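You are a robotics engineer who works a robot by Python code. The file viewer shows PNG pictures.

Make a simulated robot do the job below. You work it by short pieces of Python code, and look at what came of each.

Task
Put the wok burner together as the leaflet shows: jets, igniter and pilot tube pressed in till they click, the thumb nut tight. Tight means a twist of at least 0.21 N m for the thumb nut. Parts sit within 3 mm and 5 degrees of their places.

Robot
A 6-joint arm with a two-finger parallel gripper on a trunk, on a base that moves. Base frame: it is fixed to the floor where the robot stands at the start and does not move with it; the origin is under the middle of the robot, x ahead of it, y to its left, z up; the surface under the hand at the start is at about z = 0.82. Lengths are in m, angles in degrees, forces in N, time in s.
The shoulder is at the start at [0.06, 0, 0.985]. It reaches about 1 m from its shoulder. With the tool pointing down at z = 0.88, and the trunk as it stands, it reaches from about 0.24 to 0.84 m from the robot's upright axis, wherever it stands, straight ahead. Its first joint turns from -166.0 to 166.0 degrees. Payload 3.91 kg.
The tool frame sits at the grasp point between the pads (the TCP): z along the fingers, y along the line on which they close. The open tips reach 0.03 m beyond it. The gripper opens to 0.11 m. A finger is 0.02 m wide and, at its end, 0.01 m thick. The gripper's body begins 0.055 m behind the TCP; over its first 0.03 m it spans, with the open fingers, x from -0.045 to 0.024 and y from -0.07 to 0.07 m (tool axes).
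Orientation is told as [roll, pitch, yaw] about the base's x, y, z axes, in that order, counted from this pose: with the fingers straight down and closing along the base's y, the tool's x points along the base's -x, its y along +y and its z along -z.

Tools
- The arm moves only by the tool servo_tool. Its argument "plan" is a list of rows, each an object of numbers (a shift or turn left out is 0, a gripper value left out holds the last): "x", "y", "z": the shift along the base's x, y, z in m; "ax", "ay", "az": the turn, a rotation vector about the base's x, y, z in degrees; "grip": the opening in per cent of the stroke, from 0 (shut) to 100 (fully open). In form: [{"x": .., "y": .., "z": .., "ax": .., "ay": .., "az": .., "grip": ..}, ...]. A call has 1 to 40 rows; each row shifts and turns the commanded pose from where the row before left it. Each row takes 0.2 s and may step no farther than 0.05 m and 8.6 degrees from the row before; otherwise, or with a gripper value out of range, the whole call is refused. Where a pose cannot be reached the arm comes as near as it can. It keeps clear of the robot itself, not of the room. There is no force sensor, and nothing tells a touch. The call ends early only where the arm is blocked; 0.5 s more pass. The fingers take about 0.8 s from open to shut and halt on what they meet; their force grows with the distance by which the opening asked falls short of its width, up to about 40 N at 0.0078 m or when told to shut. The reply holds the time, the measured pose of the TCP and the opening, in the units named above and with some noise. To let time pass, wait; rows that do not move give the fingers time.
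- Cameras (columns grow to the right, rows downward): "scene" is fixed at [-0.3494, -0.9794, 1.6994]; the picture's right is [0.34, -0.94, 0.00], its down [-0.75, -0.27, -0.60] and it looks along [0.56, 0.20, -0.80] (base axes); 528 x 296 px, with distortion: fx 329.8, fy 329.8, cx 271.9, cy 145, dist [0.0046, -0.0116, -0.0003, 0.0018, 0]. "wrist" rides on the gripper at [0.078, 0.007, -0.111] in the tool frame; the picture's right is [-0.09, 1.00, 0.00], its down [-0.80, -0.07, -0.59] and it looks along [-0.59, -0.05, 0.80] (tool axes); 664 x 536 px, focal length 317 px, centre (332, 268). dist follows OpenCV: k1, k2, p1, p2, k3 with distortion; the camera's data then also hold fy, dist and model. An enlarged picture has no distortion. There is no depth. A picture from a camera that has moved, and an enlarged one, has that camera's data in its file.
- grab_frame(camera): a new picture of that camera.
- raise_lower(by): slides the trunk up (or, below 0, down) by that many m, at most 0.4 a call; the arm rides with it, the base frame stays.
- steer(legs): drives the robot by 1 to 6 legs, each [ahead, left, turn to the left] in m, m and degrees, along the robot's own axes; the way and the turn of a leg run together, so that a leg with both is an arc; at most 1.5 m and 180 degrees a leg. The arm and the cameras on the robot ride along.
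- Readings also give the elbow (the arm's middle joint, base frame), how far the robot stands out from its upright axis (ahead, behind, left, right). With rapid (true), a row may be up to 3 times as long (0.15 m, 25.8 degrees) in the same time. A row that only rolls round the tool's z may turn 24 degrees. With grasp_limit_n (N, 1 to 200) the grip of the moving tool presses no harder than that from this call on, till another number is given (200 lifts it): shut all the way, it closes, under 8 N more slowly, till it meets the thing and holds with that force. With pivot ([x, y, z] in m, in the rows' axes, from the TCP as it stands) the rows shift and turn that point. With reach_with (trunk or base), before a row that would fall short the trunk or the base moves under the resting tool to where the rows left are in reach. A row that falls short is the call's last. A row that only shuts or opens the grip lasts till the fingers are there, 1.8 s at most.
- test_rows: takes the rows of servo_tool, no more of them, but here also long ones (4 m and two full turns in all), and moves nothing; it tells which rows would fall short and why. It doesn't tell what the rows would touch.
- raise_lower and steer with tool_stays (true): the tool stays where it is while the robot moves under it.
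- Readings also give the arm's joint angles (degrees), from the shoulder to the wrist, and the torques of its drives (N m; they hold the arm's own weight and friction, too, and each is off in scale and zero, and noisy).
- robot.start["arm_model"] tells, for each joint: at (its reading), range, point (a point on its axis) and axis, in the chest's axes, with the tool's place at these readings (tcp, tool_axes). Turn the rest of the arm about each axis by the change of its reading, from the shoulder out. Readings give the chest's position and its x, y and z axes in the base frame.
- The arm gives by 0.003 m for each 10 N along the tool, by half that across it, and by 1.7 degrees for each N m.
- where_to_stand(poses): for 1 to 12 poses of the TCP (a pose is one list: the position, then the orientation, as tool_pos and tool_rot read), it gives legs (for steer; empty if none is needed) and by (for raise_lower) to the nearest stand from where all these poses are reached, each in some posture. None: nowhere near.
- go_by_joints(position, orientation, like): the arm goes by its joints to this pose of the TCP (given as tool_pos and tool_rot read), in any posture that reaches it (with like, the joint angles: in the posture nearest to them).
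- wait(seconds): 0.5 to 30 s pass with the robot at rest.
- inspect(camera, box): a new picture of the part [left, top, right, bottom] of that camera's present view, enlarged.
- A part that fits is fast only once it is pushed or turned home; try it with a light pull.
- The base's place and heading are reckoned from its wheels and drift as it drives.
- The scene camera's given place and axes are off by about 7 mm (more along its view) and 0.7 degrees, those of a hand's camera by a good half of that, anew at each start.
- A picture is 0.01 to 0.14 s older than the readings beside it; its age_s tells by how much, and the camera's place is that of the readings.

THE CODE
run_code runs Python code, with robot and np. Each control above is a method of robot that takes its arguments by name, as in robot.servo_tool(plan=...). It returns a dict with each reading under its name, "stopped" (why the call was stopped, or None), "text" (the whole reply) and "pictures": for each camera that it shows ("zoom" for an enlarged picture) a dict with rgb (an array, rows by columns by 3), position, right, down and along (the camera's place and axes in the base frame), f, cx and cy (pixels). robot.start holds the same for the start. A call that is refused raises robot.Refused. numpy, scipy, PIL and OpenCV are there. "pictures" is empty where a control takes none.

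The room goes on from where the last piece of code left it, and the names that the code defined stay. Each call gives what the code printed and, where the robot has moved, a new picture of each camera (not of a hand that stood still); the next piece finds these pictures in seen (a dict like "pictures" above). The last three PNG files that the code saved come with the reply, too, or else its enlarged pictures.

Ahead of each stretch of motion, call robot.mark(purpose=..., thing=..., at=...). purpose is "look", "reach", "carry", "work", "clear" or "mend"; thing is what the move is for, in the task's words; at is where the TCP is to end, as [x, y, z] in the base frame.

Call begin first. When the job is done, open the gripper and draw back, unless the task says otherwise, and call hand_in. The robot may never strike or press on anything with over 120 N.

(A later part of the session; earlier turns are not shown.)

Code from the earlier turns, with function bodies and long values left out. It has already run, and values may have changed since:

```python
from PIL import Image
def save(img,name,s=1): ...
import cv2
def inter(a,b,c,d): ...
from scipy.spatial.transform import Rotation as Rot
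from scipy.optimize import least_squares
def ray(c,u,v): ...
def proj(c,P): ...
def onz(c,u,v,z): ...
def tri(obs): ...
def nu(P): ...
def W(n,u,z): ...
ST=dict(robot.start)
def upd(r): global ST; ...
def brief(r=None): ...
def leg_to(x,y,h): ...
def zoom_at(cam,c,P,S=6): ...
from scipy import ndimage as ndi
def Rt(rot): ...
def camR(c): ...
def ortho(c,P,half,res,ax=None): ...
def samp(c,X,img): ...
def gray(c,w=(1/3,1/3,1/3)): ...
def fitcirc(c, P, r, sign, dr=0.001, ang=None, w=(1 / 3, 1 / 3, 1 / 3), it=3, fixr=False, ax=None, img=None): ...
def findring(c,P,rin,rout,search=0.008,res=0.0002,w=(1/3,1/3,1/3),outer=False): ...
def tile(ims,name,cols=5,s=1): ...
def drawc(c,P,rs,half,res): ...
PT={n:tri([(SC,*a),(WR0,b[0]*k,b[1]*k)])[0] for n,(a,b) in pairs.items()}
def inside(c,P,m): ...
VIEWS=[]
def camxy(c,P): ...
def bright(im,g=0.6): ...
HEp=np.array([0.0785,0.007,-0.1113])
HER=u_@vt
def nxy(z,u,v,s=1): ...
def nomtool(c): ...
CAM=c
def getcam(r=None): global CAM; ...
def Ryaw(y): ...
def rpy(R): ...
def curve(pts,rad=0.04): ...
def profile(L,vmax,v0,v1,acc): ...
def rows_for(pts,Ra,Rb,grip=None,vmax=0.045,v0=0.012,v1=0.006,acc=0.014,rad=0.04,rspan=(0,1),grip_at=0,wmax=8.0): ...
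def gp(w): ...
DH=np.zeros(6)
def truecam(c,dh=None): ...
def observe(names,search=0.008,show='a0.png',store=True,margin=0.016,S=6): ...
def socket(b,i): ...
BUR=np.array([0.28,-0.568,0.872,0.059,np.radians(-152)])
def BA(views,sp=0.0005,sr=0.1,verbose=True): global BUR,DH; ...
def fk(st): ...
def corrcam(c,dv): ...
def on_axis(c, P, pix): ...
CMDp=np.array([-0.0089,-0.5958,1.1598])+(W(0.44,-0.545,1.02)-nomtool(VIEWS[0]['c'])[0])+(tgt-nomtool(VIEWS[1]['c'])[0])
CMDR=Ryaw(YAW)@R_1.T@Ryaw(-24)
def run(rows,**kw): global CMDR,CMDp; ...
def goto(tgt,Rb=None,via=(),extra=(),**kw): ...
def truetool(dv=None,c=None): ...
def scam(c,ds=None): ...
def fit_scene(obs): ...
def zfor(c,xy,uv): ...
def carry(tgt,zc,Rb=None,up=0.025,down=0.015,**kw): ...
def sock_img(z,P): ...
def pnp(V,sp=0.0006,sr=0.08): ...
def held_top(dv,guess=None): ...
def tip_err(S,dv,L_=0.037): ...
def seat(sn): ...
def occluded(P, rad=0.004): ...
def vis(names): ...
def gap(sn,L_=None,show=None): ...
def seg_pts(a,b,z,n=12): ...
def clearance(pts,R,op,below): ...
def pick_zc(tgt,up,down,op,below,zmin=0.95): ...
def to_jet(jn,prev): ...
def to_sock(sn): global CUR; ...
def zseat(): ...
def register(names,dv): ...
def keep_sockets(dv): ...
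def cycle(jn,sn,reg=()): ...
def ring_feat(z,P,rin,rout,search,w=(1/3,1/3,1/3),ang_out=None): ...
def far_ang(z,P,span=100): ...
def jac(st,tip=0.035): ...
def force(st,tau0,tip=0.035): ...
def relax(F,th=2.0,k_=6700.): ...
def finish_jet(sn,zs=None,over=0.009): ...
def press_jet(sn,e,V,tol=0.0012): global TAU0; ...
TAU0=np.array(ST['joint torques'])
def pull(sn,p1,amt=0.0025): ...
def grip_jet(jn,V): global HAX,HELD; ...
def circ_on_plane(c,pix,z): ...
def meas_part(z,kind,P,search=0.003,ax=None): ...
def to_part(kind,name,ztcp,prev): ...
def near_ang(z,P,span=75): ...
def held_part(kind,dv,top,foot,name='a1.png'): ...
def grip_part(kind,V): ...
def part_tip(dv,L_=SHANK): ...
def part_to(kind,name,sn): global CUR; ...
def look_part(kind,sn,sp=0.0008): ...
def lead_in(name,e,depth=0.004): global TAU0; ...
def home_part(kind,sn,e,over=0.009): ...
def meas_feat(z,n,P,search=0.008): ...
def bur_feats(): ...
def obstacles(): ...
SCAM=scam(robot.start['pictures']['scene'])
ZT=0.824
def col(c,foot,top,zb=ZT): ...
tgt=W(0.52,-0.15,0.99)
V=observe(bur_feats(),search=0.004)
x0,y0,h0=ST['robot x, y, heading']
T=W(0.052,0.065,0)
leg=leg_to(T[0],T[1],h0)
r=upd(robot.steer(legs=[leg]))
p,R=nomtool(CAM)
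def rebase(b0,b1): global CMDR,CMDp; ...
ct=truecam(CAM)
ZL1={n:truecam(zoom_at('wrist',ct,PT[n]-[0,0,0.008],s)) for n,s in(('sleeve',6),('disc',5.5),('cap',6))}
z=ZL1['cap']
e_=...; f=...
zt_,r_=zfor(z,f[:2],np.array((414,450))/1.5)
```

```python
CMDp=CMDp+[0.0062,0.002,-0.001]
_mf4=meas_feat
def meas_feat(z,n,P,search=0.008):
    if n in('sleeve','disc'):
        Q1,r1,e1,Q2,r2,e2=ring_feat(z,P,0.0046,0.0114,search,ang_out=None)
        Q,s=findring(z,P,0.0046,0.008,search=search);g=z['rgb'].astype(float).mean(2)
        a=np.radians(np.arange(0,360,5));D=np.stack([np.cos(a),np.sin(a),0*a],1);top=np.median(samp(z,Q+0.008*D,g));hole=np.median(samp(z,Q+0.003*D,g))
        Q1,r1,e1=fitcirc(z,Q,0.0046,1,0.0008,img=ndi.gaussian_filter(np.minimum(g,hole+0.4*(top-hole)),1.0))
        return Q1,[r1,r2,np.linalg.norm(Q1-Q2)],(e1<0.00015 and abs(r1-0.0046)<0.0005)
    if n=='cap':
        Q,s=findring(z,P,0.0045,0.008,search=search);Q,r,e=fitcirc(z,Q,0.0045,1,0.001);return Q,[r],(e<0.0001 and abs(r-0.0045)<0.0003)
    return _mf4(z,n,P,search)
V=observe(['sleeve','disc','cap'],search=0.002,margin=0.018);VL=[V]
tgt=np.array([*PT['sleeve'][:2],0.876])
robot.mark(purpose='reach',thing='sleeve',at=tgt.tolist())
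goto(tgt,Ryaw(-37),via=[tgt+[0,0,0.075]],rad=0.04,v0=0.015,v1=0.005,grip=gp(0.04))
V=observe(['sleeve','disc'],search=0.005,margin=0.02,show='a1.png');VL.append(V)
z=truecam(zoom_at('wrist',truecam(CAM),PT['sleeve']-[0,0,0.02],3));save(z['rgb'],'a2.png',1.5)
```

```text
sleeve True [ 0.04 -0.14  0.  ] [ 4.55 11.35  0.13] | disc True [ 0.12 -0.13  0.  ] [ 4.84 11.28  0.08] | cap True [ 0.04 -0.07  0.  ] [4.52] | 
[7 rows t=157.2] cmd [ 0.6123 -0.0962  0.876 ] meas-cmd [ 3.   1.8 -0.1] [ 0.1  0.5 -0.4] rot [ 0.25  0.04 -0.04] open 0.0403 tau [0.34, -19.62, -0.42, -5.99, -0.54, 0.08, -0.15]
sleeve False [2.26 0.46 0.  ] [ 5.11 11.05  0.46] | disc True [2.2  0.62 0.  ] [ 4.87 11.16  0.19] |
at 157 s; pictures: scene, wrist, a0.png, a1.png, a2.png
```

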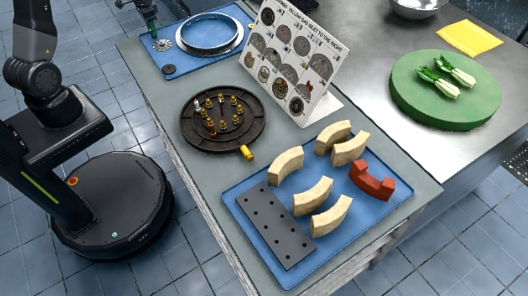

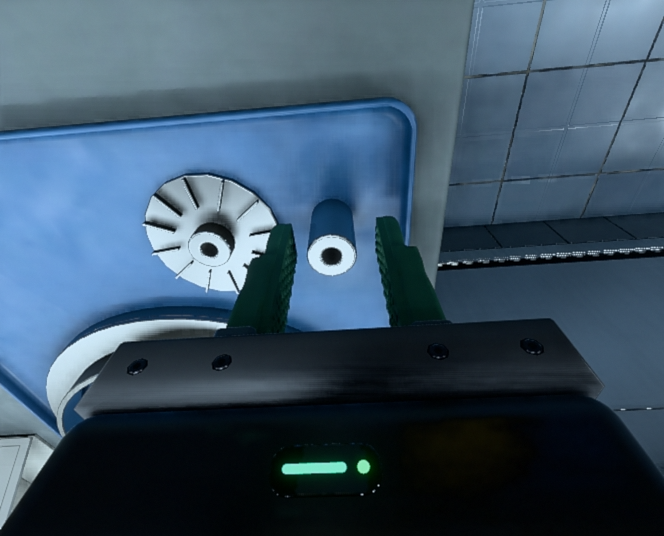

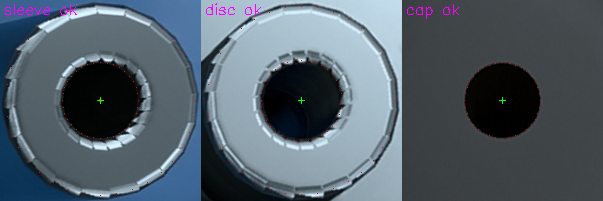

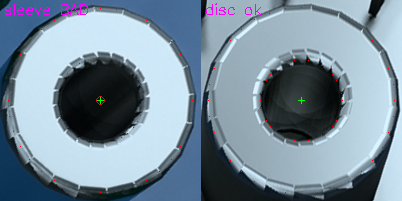

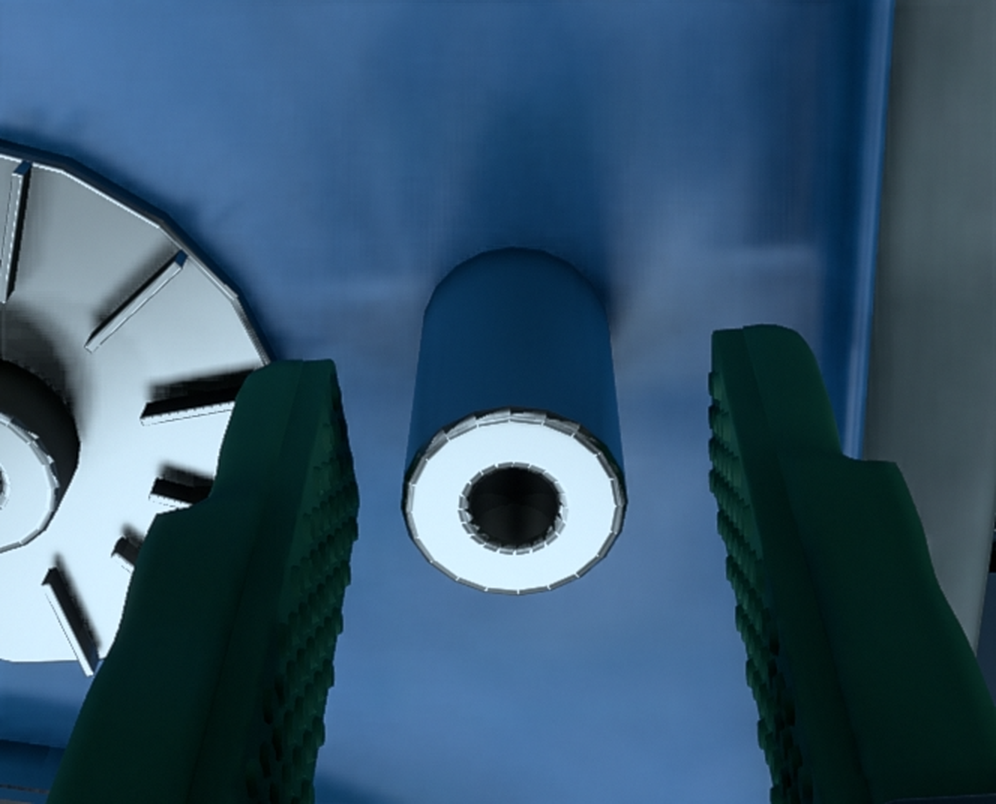

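```python
def flat_ring(z,P,rmid,rin,rout,th=0.10,ang=None,it=2,ax=None):
    g=ndi.gaussian_filter(z['rgb'].astype(float).mean(2),0.7);P=np.array(P,float)
    ex,ey=(np.array([1.,0,0]),np.array([0,1.,0])) if ax is None else ax
    a=np.radians(np.arange(0,360,3.) if ang is None else ang);D=np.cos(a)[:,None]*ex+np.sin(a)[:,None]*ey
    for k_ in range(it):
        sets=[]
        for r_end in(rin-0.0012,rout+0.0012):
            rr=np.linspace(rmid,r_end,120);v=samp(z,P+rr[None,:,None]*D[:,None,:],g);lag=max(3,int(0.0004/abs(rr[1]-rr[0])))
            dev=np.abs(v[:,lag:]-v[:,:-lag])>th*np.maximum(v[:,:-lag],60);j=dev.argmax(1)+lag;ok=dev.any(1)
            sets.append(np.stack([rr[j]*np.cos(a),rr[j]*np.sin(a)],1)[ok])
        f=lambda x:np.r_[np.linalg.norm(sets[0]-x[:2],axis=1)-x[2],np.linalg.norm(sets[1]-x[:2],axis=1)-x[3]]
        s=least_squares(f,[0,0,rin,rout],loss='cauchy',f_scale=0.0001,x_scale=0.001);P=P+s.x[0]*ex+s.x[1]*ey
    return P,s.x[2],s.x[3],float(np.median(np.abs(s.fun)))
def meas_feat(z,n,P,search=0.008):
    if n in('sleeve','disc'):
        Q,s=findring(z,P,0.0048,0.008,search=search);Q,r1,r2,e=flat_ring(z,Q,0.008,0.0055,0.0108);return Q,[r1,r2,e],e<0.00015
    if n=='cap':
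        Q,s=findring(z,P,0.0045,0.008,search=search);Q,r,e=fitcirc(z,Q,0.0045,1,0.001);return Q,[r],(e<0.0001 and abs(r-0.0045)<0.0003)
    return _mf4(z,n,P,search)
for n in('sleeve','disc'):
    Q,rs,ok=meas_feat(ZL1[n],n,PT[n],0.002);print(n,(Q-PT[n])*1000,np.array(rs)*1000);VL[0]['obs'][n]=camxy(ZL1[n],Q)
VIEWS.pop();V=observe(['sleeve','disc'],search=0.005,margin=0.02,show='a1.png');VL[1]=V
def BA2(views,names,prior={},sp=0.0006,sr=0.06,verbose=True):
    Rh=Rot.from_rotvec(DH[3:]).as_matrix()@HER;ph=HEp+DH[:3];nn=len(names);T_=[nomtool(V['c']) for V in views]
    def f(x):
        pts=dict(zip(names,x[:3*nn].reshape(-1,3)));dv=x[3*nn:].reshape(-1,6);res=[]
        for V,d,(p0,R0_) in zip(views,dv,T_):
            R=Rot.from_rotvec(d[3:]).as_matrix()@R0_;pc=p0+d[:3]+R@ph;Rc=R@Rh
            for n,xy in V['obs'].items():
                q=Rc.T@((pts[n] if n in pts else PT[n])-pc);res+=list((q[:2]/q[2]-xy)*q[2]/0.0001)
            res+=list(d[:3]/sp)+list(d[3:]/np.radians(sr))
        for n,(zz,sd) in prior.items(): res.append((pts[n][2]-zz)/sd)
        return np.array(res)
    s=least_squares(f,np.r_[np.concatenate([PT[n] for n in names]),np.zeros(6*len(views))],x_scale=0.001,loss='soft_l1',f_scale=2)
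    sd=np.sqrt(np.diag(np.linalg.inv(s.jac.T@s.jac)))
    for i,n in enumerate(names):
        PT[n]=s.x[3*i:3*i+3].copy()
        if verbose: print(' ',n,PT[n],(sd[3*i:3*i+3]*1000).round(2))
    for V,d in zip(views,s.x[3*nn:].reshape(-1,6)): V['dv']=d.copy()
    if verbose: print('  cost',round(s.cost,2),'last dv',(views[-1]['dv'][:3]*1000).round(2))
BA2(VL,['sleeve','disc','cap'],{'cap':(0.837,0.0015)})
p,R=truetool(V['dv']);print(R.T@(PT['sleeve']-p)*1000)
```

```text
sleeve [ 0.4529 -0.0939  0.    ] [ 6.0066 10.299   0.0673]
disc [ 0.4203 -0.3292  0.    ] [ 5.9753 10.3965  0.0912]
sleeve True [2.35 0.35 0.  ] [ 5.82 10.43  0.05] | disc True [2.4  0.26 0.  ] [ 5.89 10.47  0.08] | 
  sleeve [ 0.6149 -0.0966  0.8613] [1.17 0.67 2.03]
  disc [ 0.578  -0.1572  0.835 ] [0.71 0.97 1.75]
  cap [ 0.4513 -0.2617  0.837 ] [0.65 1.29 1.5 ]
  cost 1.52 last dv [-0.65  0.08 -0.35]
[-1.5961 -1.7106 14.3317]
at 157 s; pictures: a1.png
```

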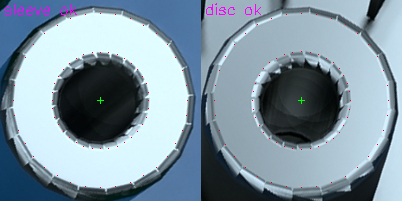

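```python
BA2(VL,['sleeve','disc','cap'],{'cap':(0.8369,0.001),'sleeve':(0.8634,0.001),'disc':(0.8374,0.001)})
p,R=truetool(V['dv']);d=PT['sleeve']-p;print(R.T@d*1000)
robot.mark(purpose='reach',thing='sleeve',at=(CMDp+[d[0],d[1],0]).tolist())
run([dict(x=float(d[0]*0.9),y=float(d[1]*0.9)),dict(grip=0)])
V=observe(['disc'],search=0.004,margin=0.02,show=None);pnp(V);p,R=truetool(V['dv'])
z=corrcam(zoom_at('wrist',truecam(CAM),PT['sleeve']-[0,0,0.02],3.5),V['dv']);Q,rs,ok=meas_feat(z,'sleeve',PT['sleeve'],0.003)
TOP=R.T@(Q-p);FOOT=R.T@(Q-[0,0,0.0396]-p);print(TOP*1000,FOOT*1000,ok,(Q-PT['sleeve'])*1000)
def overlay(z,circs,name,s=1.5,g=0.85):
    im=np.array(Image.fromarray(bright(z['rgb'],g)).resize((int(z['rgb'].shape[1]*s),int(z['rgb'].shape[0]*s)),Image.LANCZOS))
    for C,rr,*col_ in circs:
        for a in np.radians(np.arange(0,360,max(1.5,min(10,0.1/rr)))):
            u,v=proj(z,C+rr*np.array([np.cos(a),np.sin(a),0]))*s;cv2.circle(im,(int(u),int(v)),1,col_[0] if col_ else (255,0,0),-1)
    save(im,name)
overlay(z,[(Q,0.0116),(p+R@FOOT,0.0116)],'a1.png')
```

```text
sleeve [ 0.6138 -0.0961  0.8633] [0.75 0.51 0.78]
  disc [ 0.5775 -0.1563  0.8369] [0.63 0.59 0.72]
  cap [ 0.4515 -0.2614  0.8369] [0.65 0.97 1.  ]
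  cost 2.23 last dv [-0.85 -0.21 -0.  ]
[-0.4784 -1.5931 12.6333]
[2 rows t=158.0] cmd [ 0.6118 -0.0976  0.876 ] meas-cmd [ 2.   0.3 -0.6] [ 0.3  0.9 -0.8] rot [ 0.12  0.2  -0.2 ] open 0.0218 tau [0.05, -20.26, -0.79, -5.47, -0.51, -0.06, -0.12]
disc True [-0.91 -0.34  0.  ] [ 5.92 10.43  0.07] | 
  pnp n 1 [ 0.89  0.26 -0.09] [ 0.   -0.01  0.01] rms mm 0.013
[ 1.3937  0.1416 12.0008] [ 1.2332  0.1513 51.6005] True [-0.2022  0.0672  0.    ]
at 158 s; pictures: scene, wrist, a1.png
```

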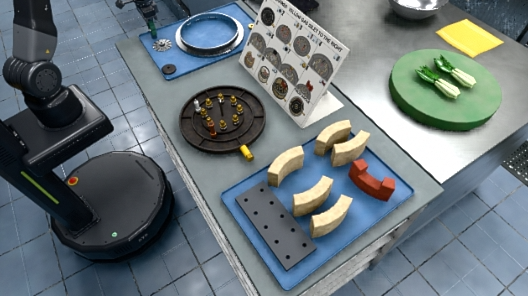

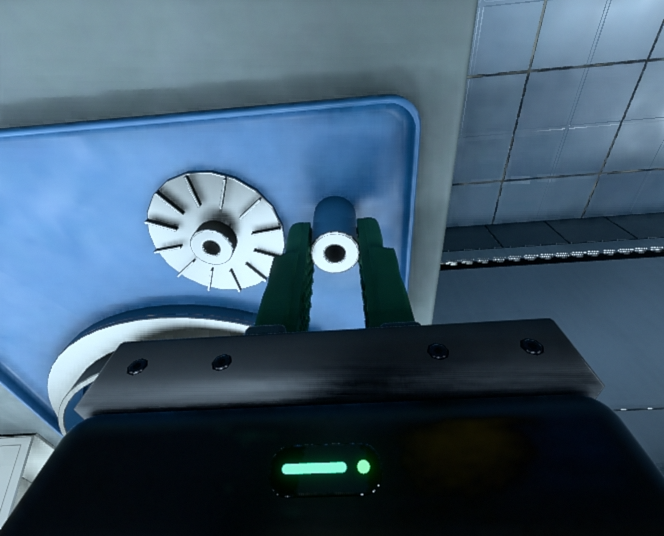

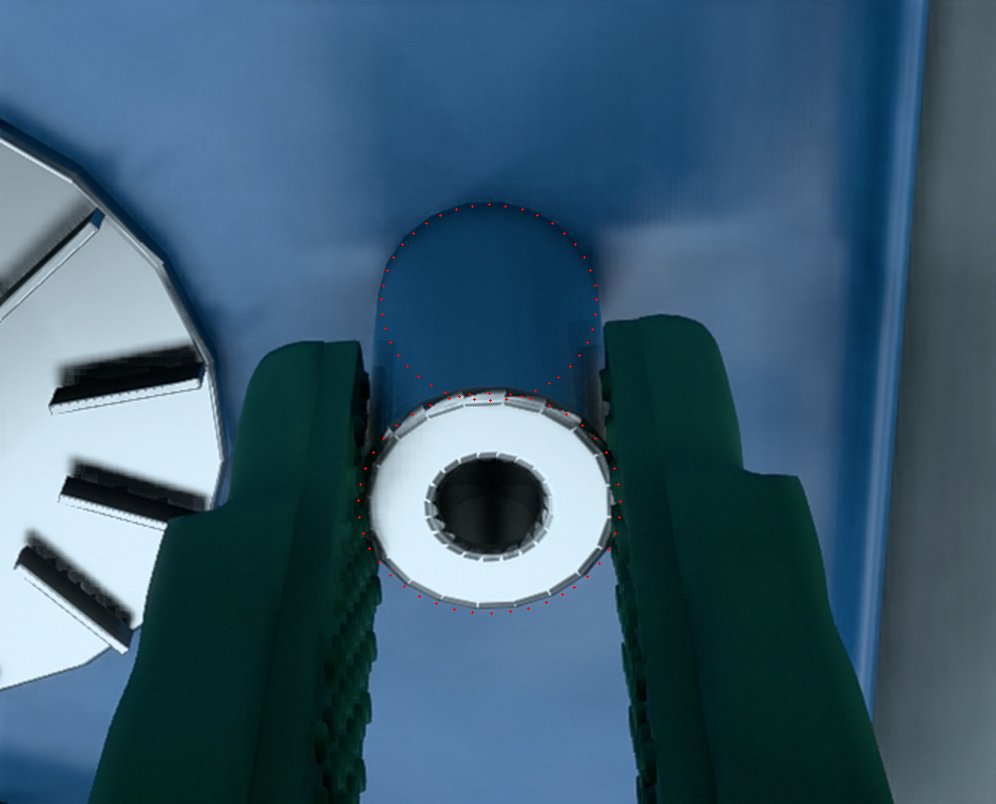

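```python
FOOT=TOP+(FOOT-TOP)*0.040/0.0396
PT['stud']=np.array([*BUR[:2],0.9302])
tgt=PT['stud']-CMDR@FOOT+[0,0,0.012]-[0.001,0.001,-0.001]
robot.mark(purpose='carry',thing='sleeve',at=tgt.tolist())
goto(tgt,via=[np.array([*CMDp[:2],1.0]),np.array([*tgt[:2],1.005])],rad=[0.085,0.05],v0=0.012,v1=0.006)
BURN=['jS%d'%i for i in range(1,9)]+['pilotS','ignS']
V=observe(vis(BURN),search=0.009)
```

```text
[18 rows t=162.7] cmd [ 0.2882 -0.5697  0.9952] meas-cmd [-0.2  1.3 -0. ] [-1.2 -0.1  0.7] rot [ 0.42  0.22 -0.25] open 0.0218 tau [-0.02, -24.25, -0.38, -8.82, -0.82, 0.05, -0.05]
jS1 True [ 0.27 -1.2   0.  ] [2.08] | jS2 True [ 0.28 -1.23  0.  ] [2.09] | jS3 True [ 0.29 -1.22  0.  ] [2.09] | jS4 True [ 0.29 -1.22  0.  ] [2.08] | jS5 True [ 0.26 -1.21  0.  ] [2.07] | jS8 True [ 0.25 -1.16  0.  ] [2.07] | pilotS True [ 0.22 -1.33  0.  ] [6.33] | ignS True [ 0.37 -1.13  0.  ] [3.98] |
at 163 s; pictures: scene, wrist, a0.png
```

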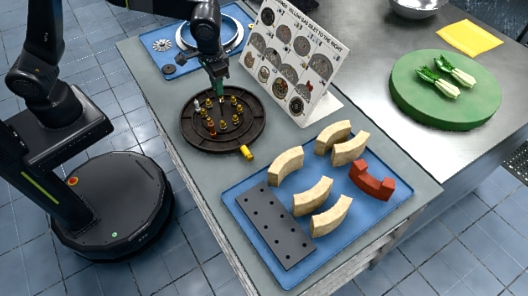

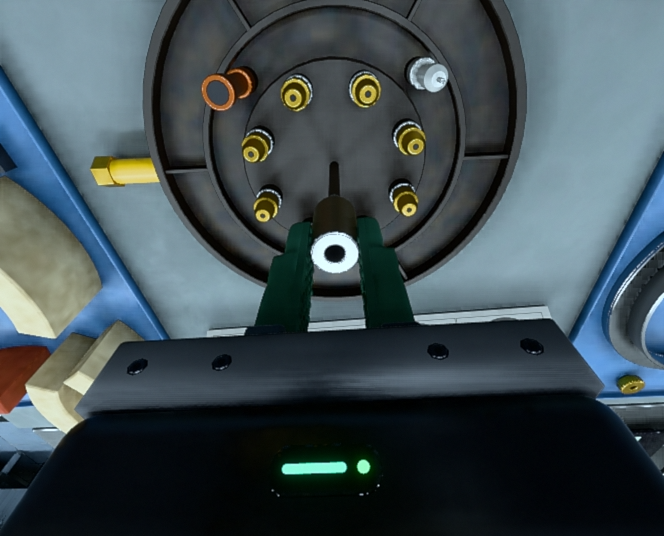

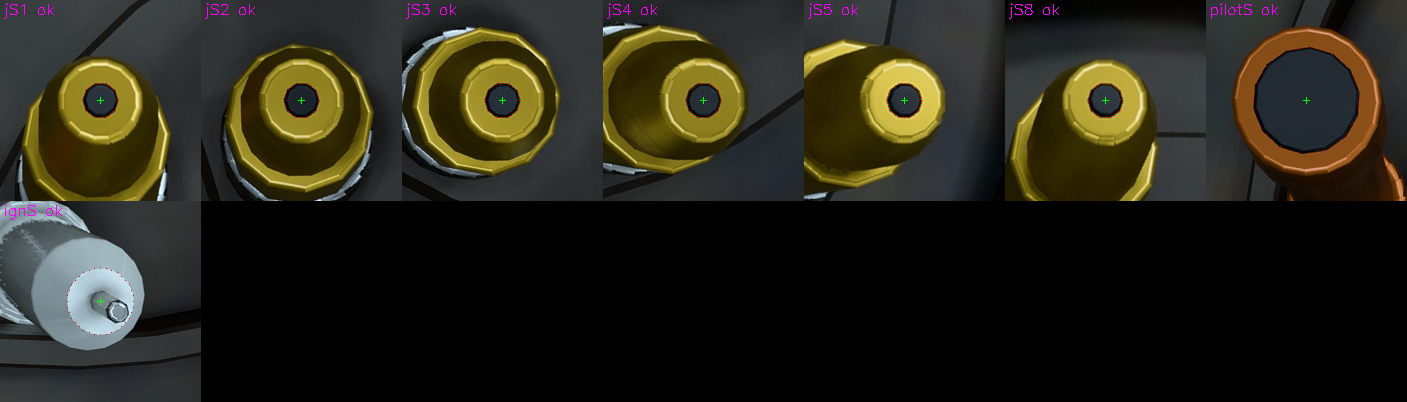

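```python
pnp(V,sp=0.002,sr=0.12);p,R=truetool(V['dv']);e=PT['stud']-(p+R@FOOT);print('err',e*1000,nu(e)*1000,'true-cmd',(p-CMDp)*1000)
zs=scam(zoom_at('scene',SCAM,PT['stud']+[0,0,0.005]))
overlay(zs,[(PT['stud'],0.004,(0,255,0)),(p+R@FOOT,0.0116),(PT['jS8'],0.002),(PT['jS1'],0.002),(PT['jS7'],0.002),(np.array([*BUR[:2],0.8487]),0.004,(0,255,0))],'a1.png',4)
im=Image.open('a1.png');im.crop((650,200,1450,1150)).resize((1200,1425),Image.LANCZOS).save('a1.png')
z=corrcam(zoom_at('wrist',truecam(CAM),p+R@FOOT,4),V['dv']);overlay(z,[(p+R@TOP,0.0104),(p+R@FOOT,0.0116),(np.array([*BUR[:2],0.8487]),0.0035,(0,255,0))],'a2.png',2,0.6)
```

```text
pnp n 8 [-0.35  1.33 -0.07] [-0.07 -0.04  0.  ] rms mm 0.031
err [  1.7291  -1.9107 -12.9379] [  2.5323  -0.4777 -12.9379] true-cmd [-0.5781  2.5887 -0.0713]
at 163 s; pictures: a1.png, a2.png
```

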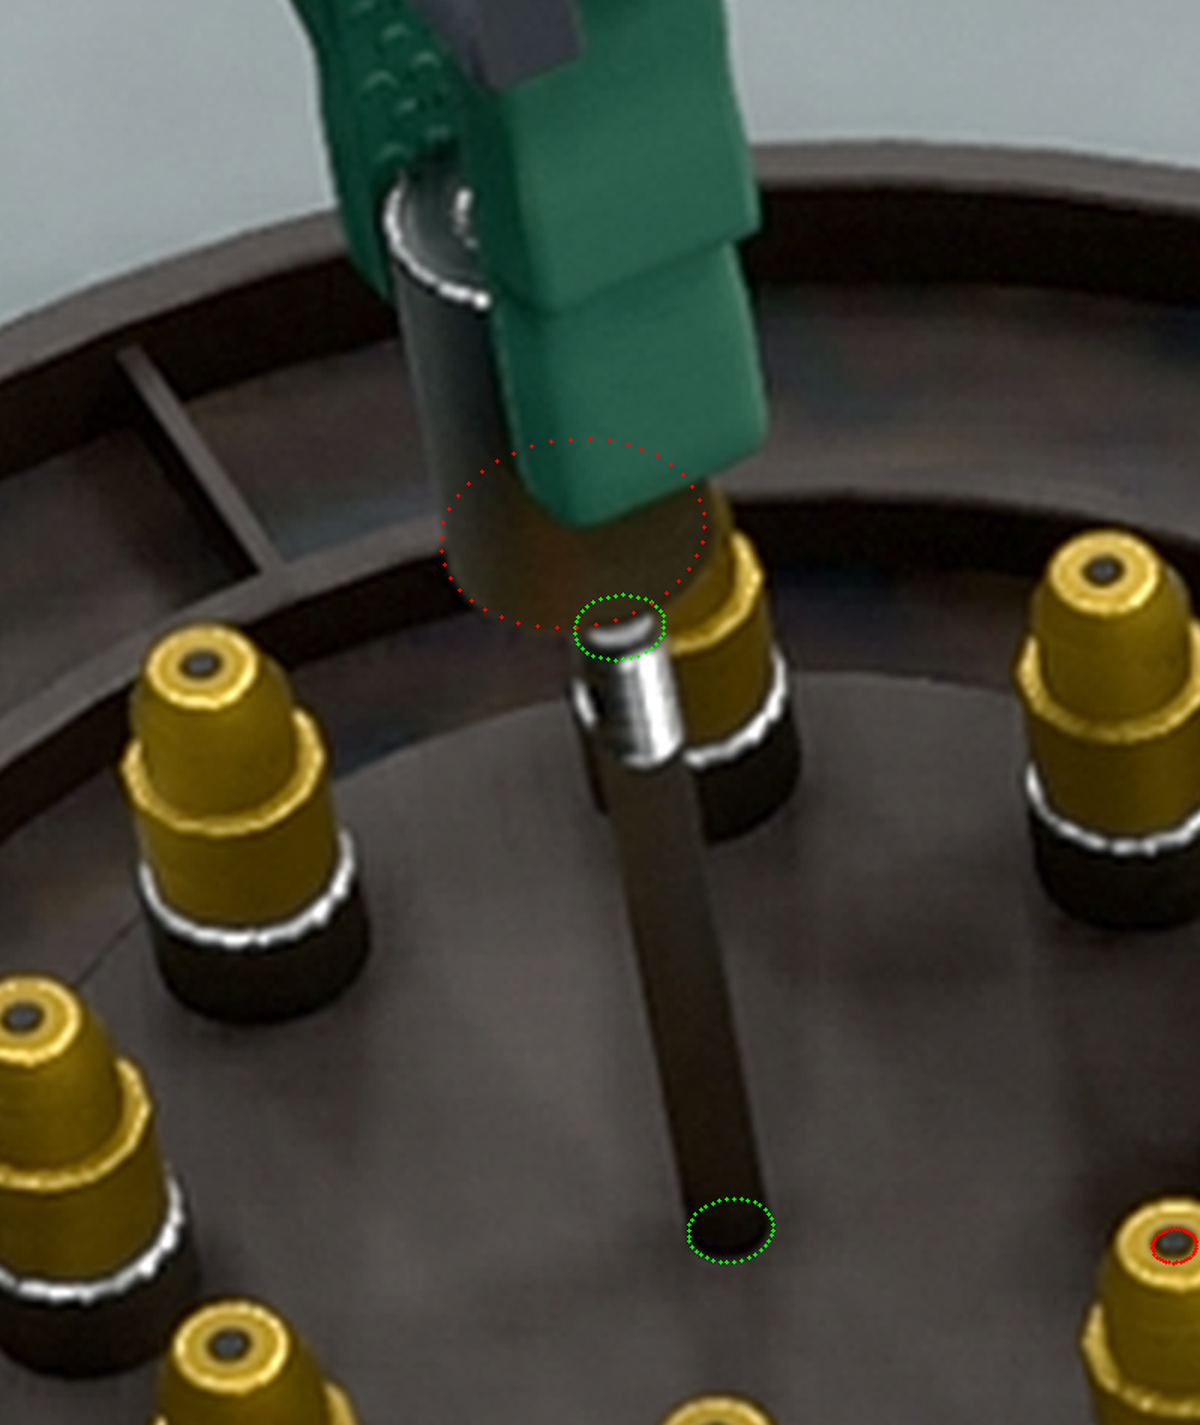

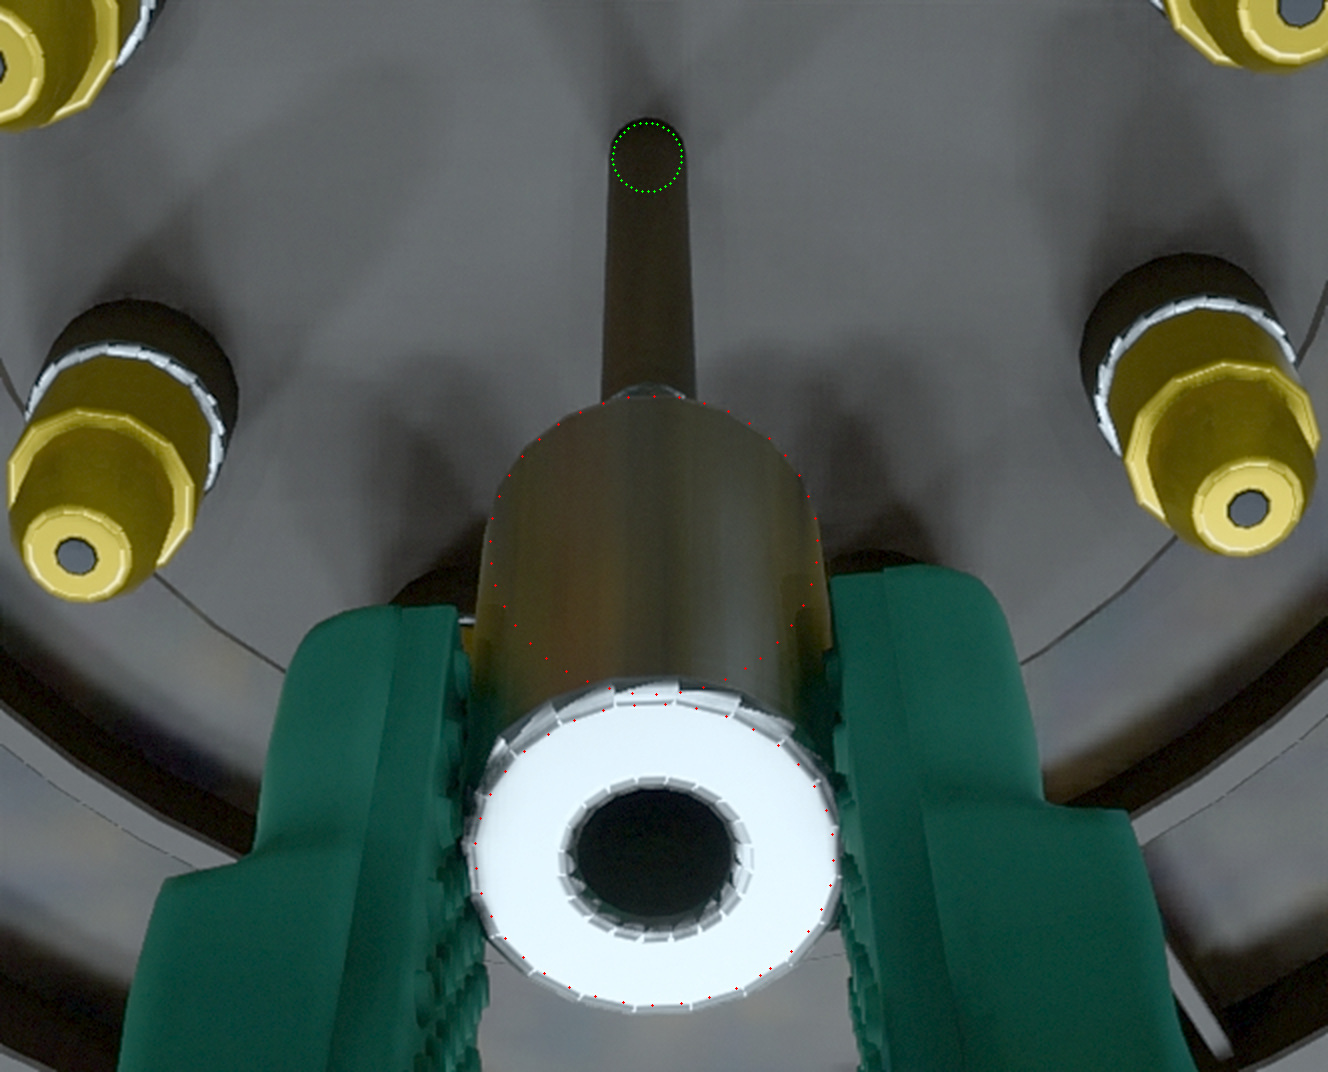

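```python
def look_stud(sp=0.002,show='a0.png'):
    V=observe(vis(BURN_VIS),search=0.005,show=show);pnp(V,sp=sp,sr=0.12);p,R=truetool(V['dv']);e=PT['stud']-(p+R@FOOT)
    print('  foot err',(e*1000).round(2),'true-cmd',((p-CMDp)*1000).round(2),'foot z',round((p+R@FOOT)[2],4));return V,e
BURN_VIS=BURN
def near_stud(e,h=0.0025,g=0.85):
    D=e[2]+h;run([dict(x=float(e[0]*g),y=float(e[1]*g),z=float(D*0.5)),dict(z=float(D*0.3)),dict(z=float(D*0.2))][:3])
def start_on(name,e,depth=0.004):
    global TAU0
    TAU0=np.array(ST['joint torques']);TAU0[[0,4,5]]=[0.0,-0.7,0]
    D=e[2]-depth;a=min(0,e[2]*0.35)
    run([dict(x=float(e[0]*0.9),y=float(e[1]*0.9),z=float(a)),dict(z=float((D-a)*0.45)),dict(z=float((D-a)*0.55))])
    F=force(ST,TAU0,FOOT[2]);print('  F',F.round(1));return F
robot.mark(purpose='carry',thing='sleeve',at=[*BUR[:2],0.8482+FOOT[2]])
near_stud(e);V,e=look_stud()
if np.hypot(e[0],e[1])<0.0013:
    F=start_on('sleeve',e);V,e=look_stud()
```

```text
[3 rows t=163.5] cmd [ 0.2896 -0.5714  0.9848] meas-cmd [-0.5  0.7 -1.2] [-0.9 -0.5  0.5] rot [ 0.37  0.16 -0.18] open 0.0218 tau [-0.25, -24.33, -0.53, -8.85, -0.91, -0.07, -0.06]
jS1 True [-0.27 -2.02  0.  ] [2.08] | jS2 True [-0.32 -2.14  0.  ] [2.08] | jS3 True [-0.44 -2.2   0.  ] [2.08] | jS4 True [-0.54 -2.15  0.  ] [2.08] | jS5 True [-0.59 -2.04  0.  ] [2.06] | jS8 True [-0.34 -1.9   0.  ] [2.07] | pilotS True [-0.29 -2.18  0.  ] [6.31] | ignS True [-0.48 -2.17  0.  ] [3.97] | 
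  pnp n 8 [0.27 2.19 0.4 ] [-0.03 -0.03 -0.06] rms mm 0.027
  foot err [-0.11 -0.55 -1.81] true-cmd [-0.25  2.86 -0.76] foot z 0.932
[3 rows t=164.4] cmd [ 0.2895 -0.5719  0.979 ] meas-cmd [-0.1  0.   0.3] [-0.2 -0.2  0.2] rot [ 0.37  0.17 -0.2 ] open 0.0218 tau [-0.41, -24.59, -0.29, -8.5, -0.82, 0.01, -0.01]
  F [ 0.1 -0.1 -0.1]
jS1 True [ 0.22 -2.96  0.  ] [2.09] | jS2 True [ 0.17 -2.85  0.  ] [2.09] | jS3 True [ 0.21 -2.74  0.  ] [2.09] | jS4 True [ 0.33 -2.67  0.  ] [2.09] | jS5 True [ 0.45 -2.73  0.  ] [2.08] | jS8 True [ 0.34 -3.    0.  ] [2.08] | pilotS True [ 0.04 -3.05  0.  ] [6.35] | ignS True [ 0.28 -2.53  0.  ] [3.99] | 
  pnp n 8 [-0.2   2.73 -0.62] [-0.03 -0.03 -0.05] rms mm 0.027
  foot err [0.02 0.04 3.52] true-cmd [-0.26  2.76 -0.29] foot z 0.9267
at 164 s; pictures: scene, wrist, a0.png
```

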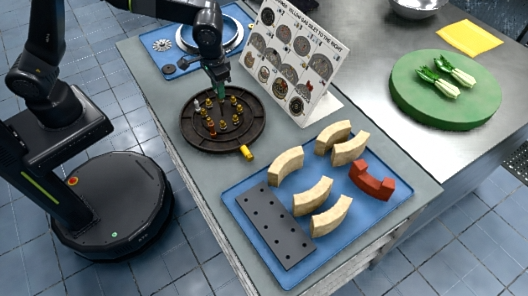

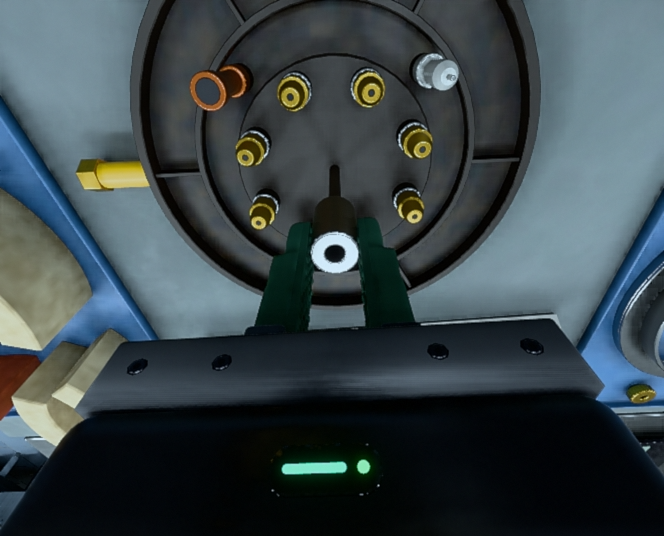

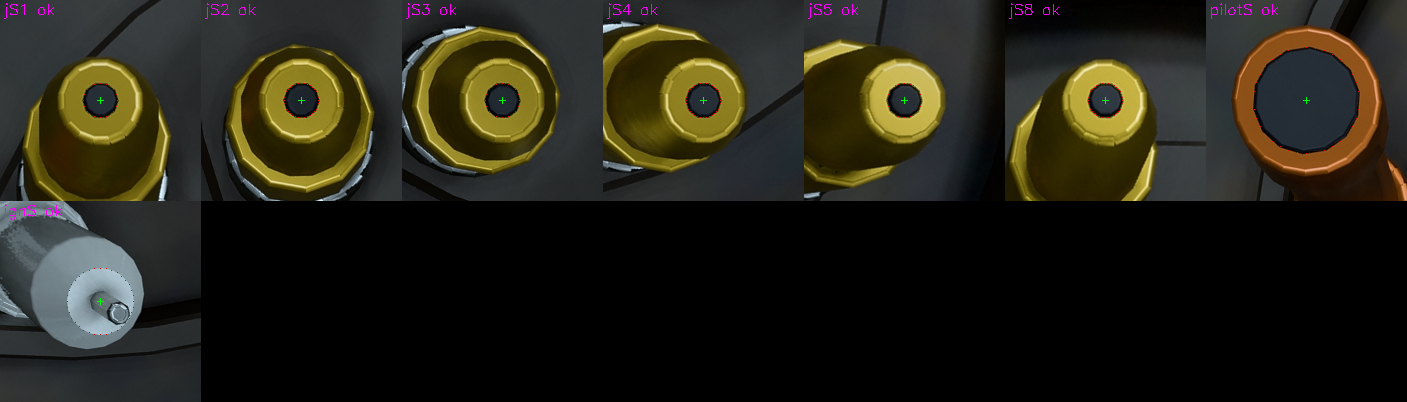

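```python
p,R=truetool(V['dv']);D=0.8482-(p+R@FOOT)[2]-0.0008
goto(CMDp+[0,0,D],vmax=0.016,v0=0.006,v1=0.003,acc=0.005)
V,e=look_stud();p,R=truetool(V['dv']);print('F',force(ST,TAU0+[0,-2,0,2,0,0,0],0.05).round(1))
z=corrcam(zoom_at('wrist',truecam(CAM),p+R@(FOOT+TOP)/2,3),V['dv']);overlay(z,[(p+R@TOP,0.0104),(p+R@FOOT,0.0116)],'a2.png',2,0.6)
```

```text
[8 rows t=166.3] cmd [ 0.2895 -0.5719  0.8997] meas-cmd [-0.6  1.1 -0.3] [-1.8  1.4  0.9] rot [ 0.27  0.1  -0.19] open 0.0218 tau [-0.44, -24.02, -0.65, -5.83, -0.66, 0.28, -0.01]
jS1 True [ 0.37 -1.3   0.  ] [2.07] | jS2 True [ 0.36 -1.82  0.  ] [2.08] | jS3 True [-0.03 -2.2   0.  ] [2.07] | jS4 True [-0.61 -2.2   0.  ] [2.07] | jS5 True [-1.02 -1.8   0.  ] [2.06] | jS8 True [-0.   -0.93  0.  ] [2.07] | pilotS True [ 0.7  -1.55  0.  ] [6.25] | ignS True [-0.28 -2.53  0.  ] [3.94] | 
  pnp n 8 [-0.41  2.16  1.39] [-0.01 -0.08 -0.06] rms mm 0.032
  foot err [ 0.69 -0.33 81.46] true-cmd [-1.04  3.21  1.06] foot z 0.8487
F [ 0.4 -0.8  2.7]
at 166 s; pictures: scene, wrist, a0.png, a2.png
```

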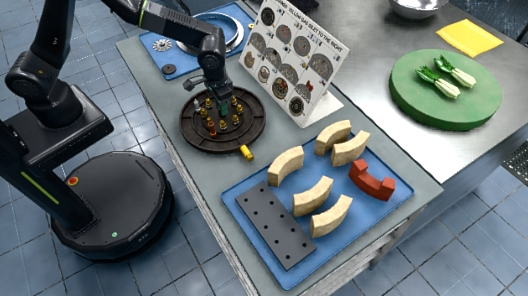

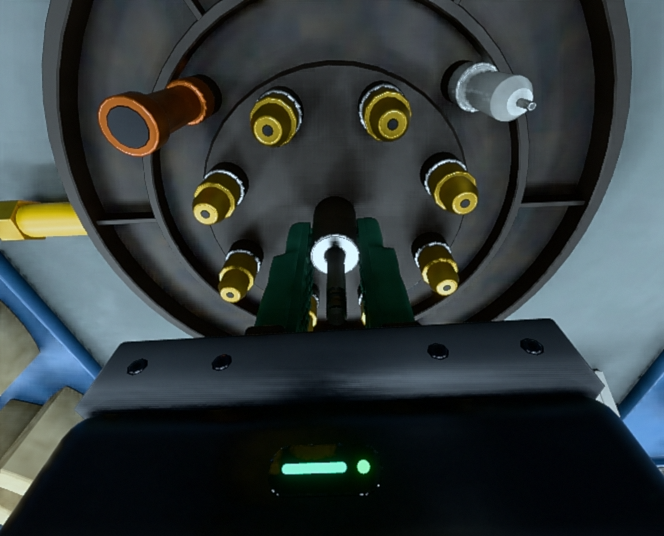

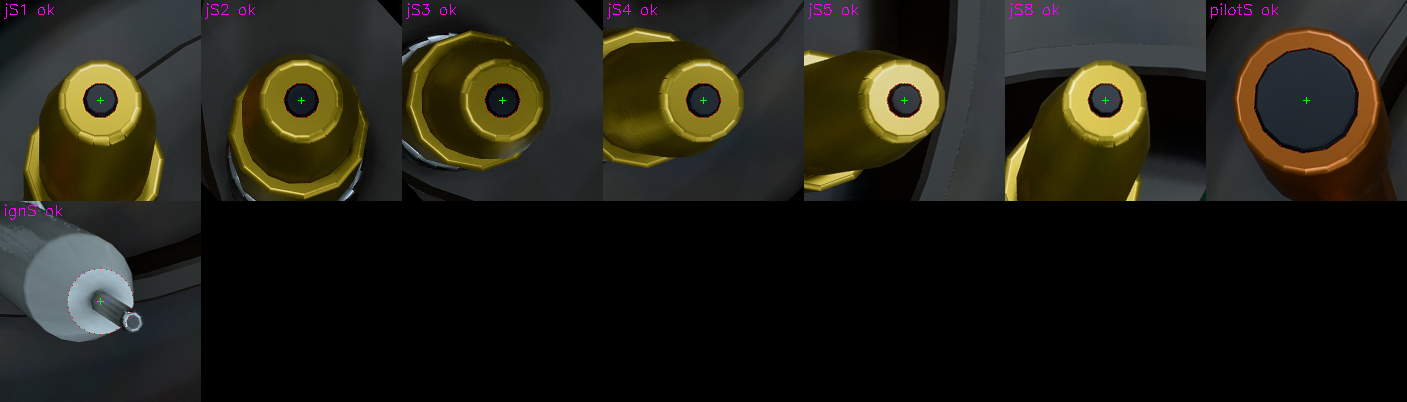

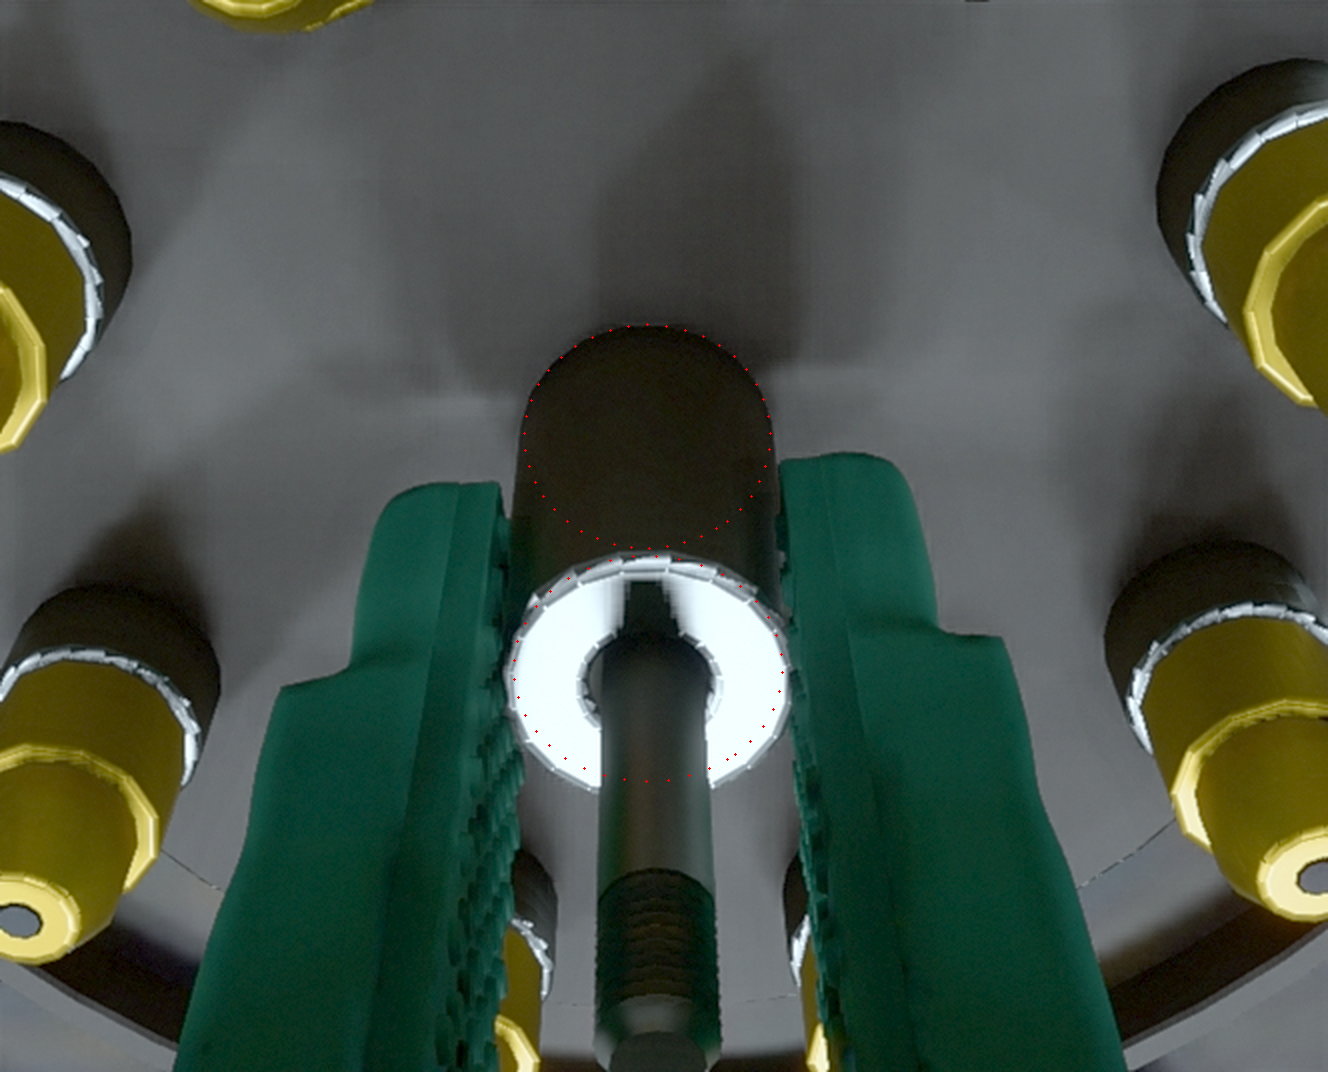

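```python
robot.mark(purpose='clear',thing='sleeve',at=(CMDp+[0,0,0.07]).tolist())
run([dict(grip=gp(0.034)),dict()])
tgt=np.array([*PT['disc'][:2],0.8655])-[0.001,0.001,0]
robot.mark(purpose='reach',thing='swirl disc',at=tgt.tolist())
goto(tgt,via=[np.array([*CMDp[:2],1.005]),np.array([*tgt[:2],0.97])],rad=[0.035,0.075],v0=0.015,v1=0.005,grip=gp(0.036),grip_at=0.3)
V=observe(['disc','cap'],search=0.005,margin=0.02);VL.append(V)
z=truecam(zoom_at('wrist',truecam(CAM),PT['disc']-[0,0,0.008],2.8));overlay(z,[(PT['disc'],0.0104),(PT['disc']-[0,0,0.0104],0.0392)],'a2.png',2,1)
```

```text
[2 rows t=167.3] cmd [ 0.2895 -0.5719  0.8997] meas-cmd [-0.9  1.2  0.6] [-0.1  0.6  1.6] rot [ 0.13  0.12 -0.21] open 0.0338 tau [-0.1, -25.12, -0.57, -7.39, -0.72, 0.03, -0.09]
[18 rows t=171.8] cmd [ 0.5765 -0.1573  0.8655] meas-cmd [-0.  -0.9 -1. ] [ 0.8  1.3 -0.9] rot [ 0.23  0.26 -0.28] open 0.0356 tau [0.23, -19.94, -0.48, -5.46, -0.39, 0.01, -0.13]
disc True [-2.06 -1.88  0.  ] [ 5.97 10.37  0.06] |
at 172 s; pictures: scene, wrist, a0.png, a2.png
```

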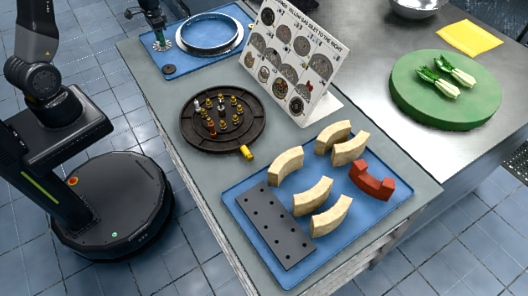

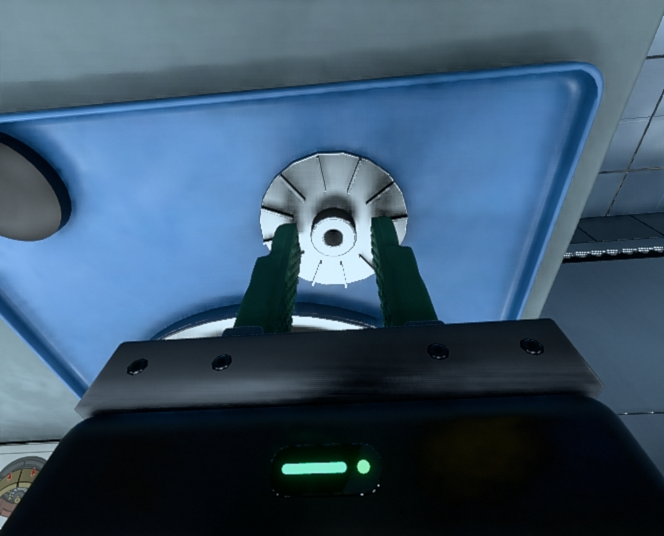

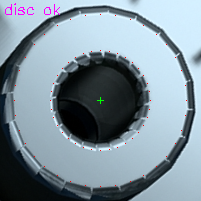

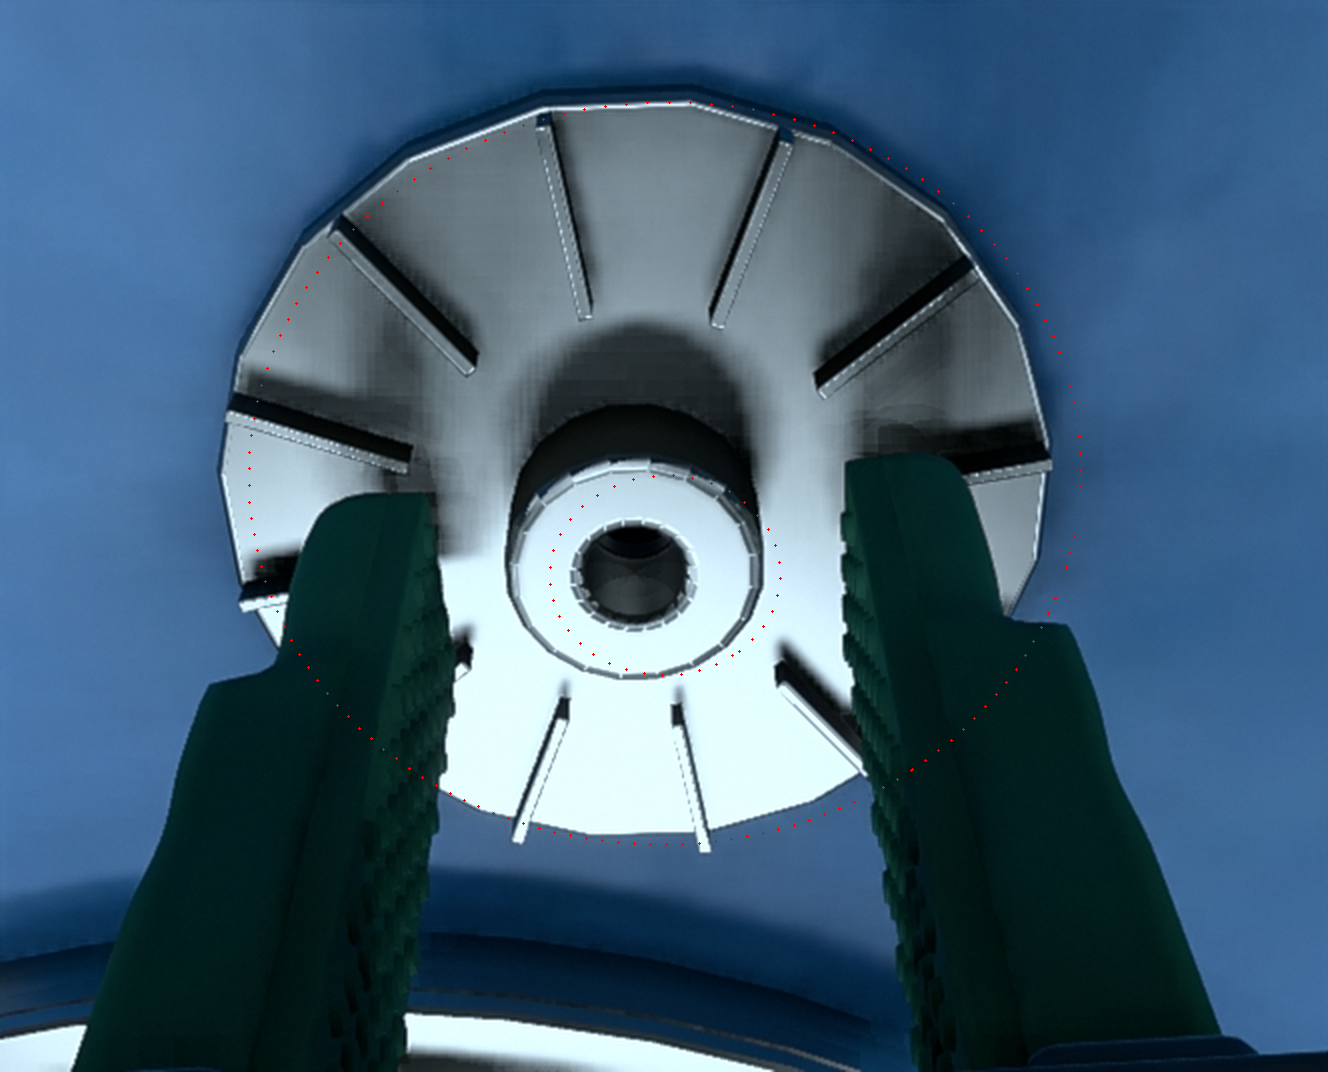

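```python
ZD=z;Q,rs,ok=meas_feat(z,'disc',PT['disc'],0.005)
rim=np.array([(221,475),(240,357),(305,246),(410,160),(543,108),(692,101),(830,140),(942,218),(1018,325),(1048,450),(1037,560),(812,802),(705,831),(590,835),(478,811)])/2
print('rim',on_axis(z,Q,rim),circ_on_plane(z,rim,0.8265),Q)
rim1=np.array([(125,358),(148,250),(207,160),(300,96),(410,55),(525,52),(640,85),(735,148),(800,237),(828,340),(823,440),(782,535),(720,612),(632,668),(530,698),(432,701),(332,675),(240,622),(177,550)])/1.5
print('far view',circ_on_plane(ZL1['disc'],rim1,0.8265))
print('vane tops outer',on_axis(z,Q,np.array([(519,843),(706,852),(1051,466),(226,416),(241,606),(333,235),(542,127),(786,143),(976,275)])/2))
print('vane tops inner',on_axis(z,Q,np.array([(585,319),(718,327),(822,394),(470,372),(405,470),(563,718),(679,724),(781,684)])/2))
print('foot',on_axis(z,Q,np.array([(540,91),(688,85),(830,122),(405,146),(300,232)])/2))
p,R=truetool();print(R.T@(Q-p)*1000,p,ST['tool_pos'])
```

```text
rim (array([0.8256, 0.0391]), np.float64(0.23005988092975743)) (array([ 0.5752, -0.1579,  0.0389]), np.float64(0.1814273040440864)) [ 0.5755 -0.1583  0.8369]
far view (array([ 0.576 , -0.1563,  0.0393]), np.float64(0.41390382547785987))
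vane tops outer (array([0.8296, 0.0386]), np.float64(0.1421970809772008))
vane tops inner (array([0.8294, 0.022 ]), np.float64(0.12588875637719113))
foot (array([0.8234, 0.0399]), np.float64(0.2243063967794015))
[ 0.6201 -0.7009 27.6381] [ 0.5765 -0.1583  0.8645] [0.5773, -0.156, 0.8646]
at 172 s; pictures: none, as the robot has not moved
```

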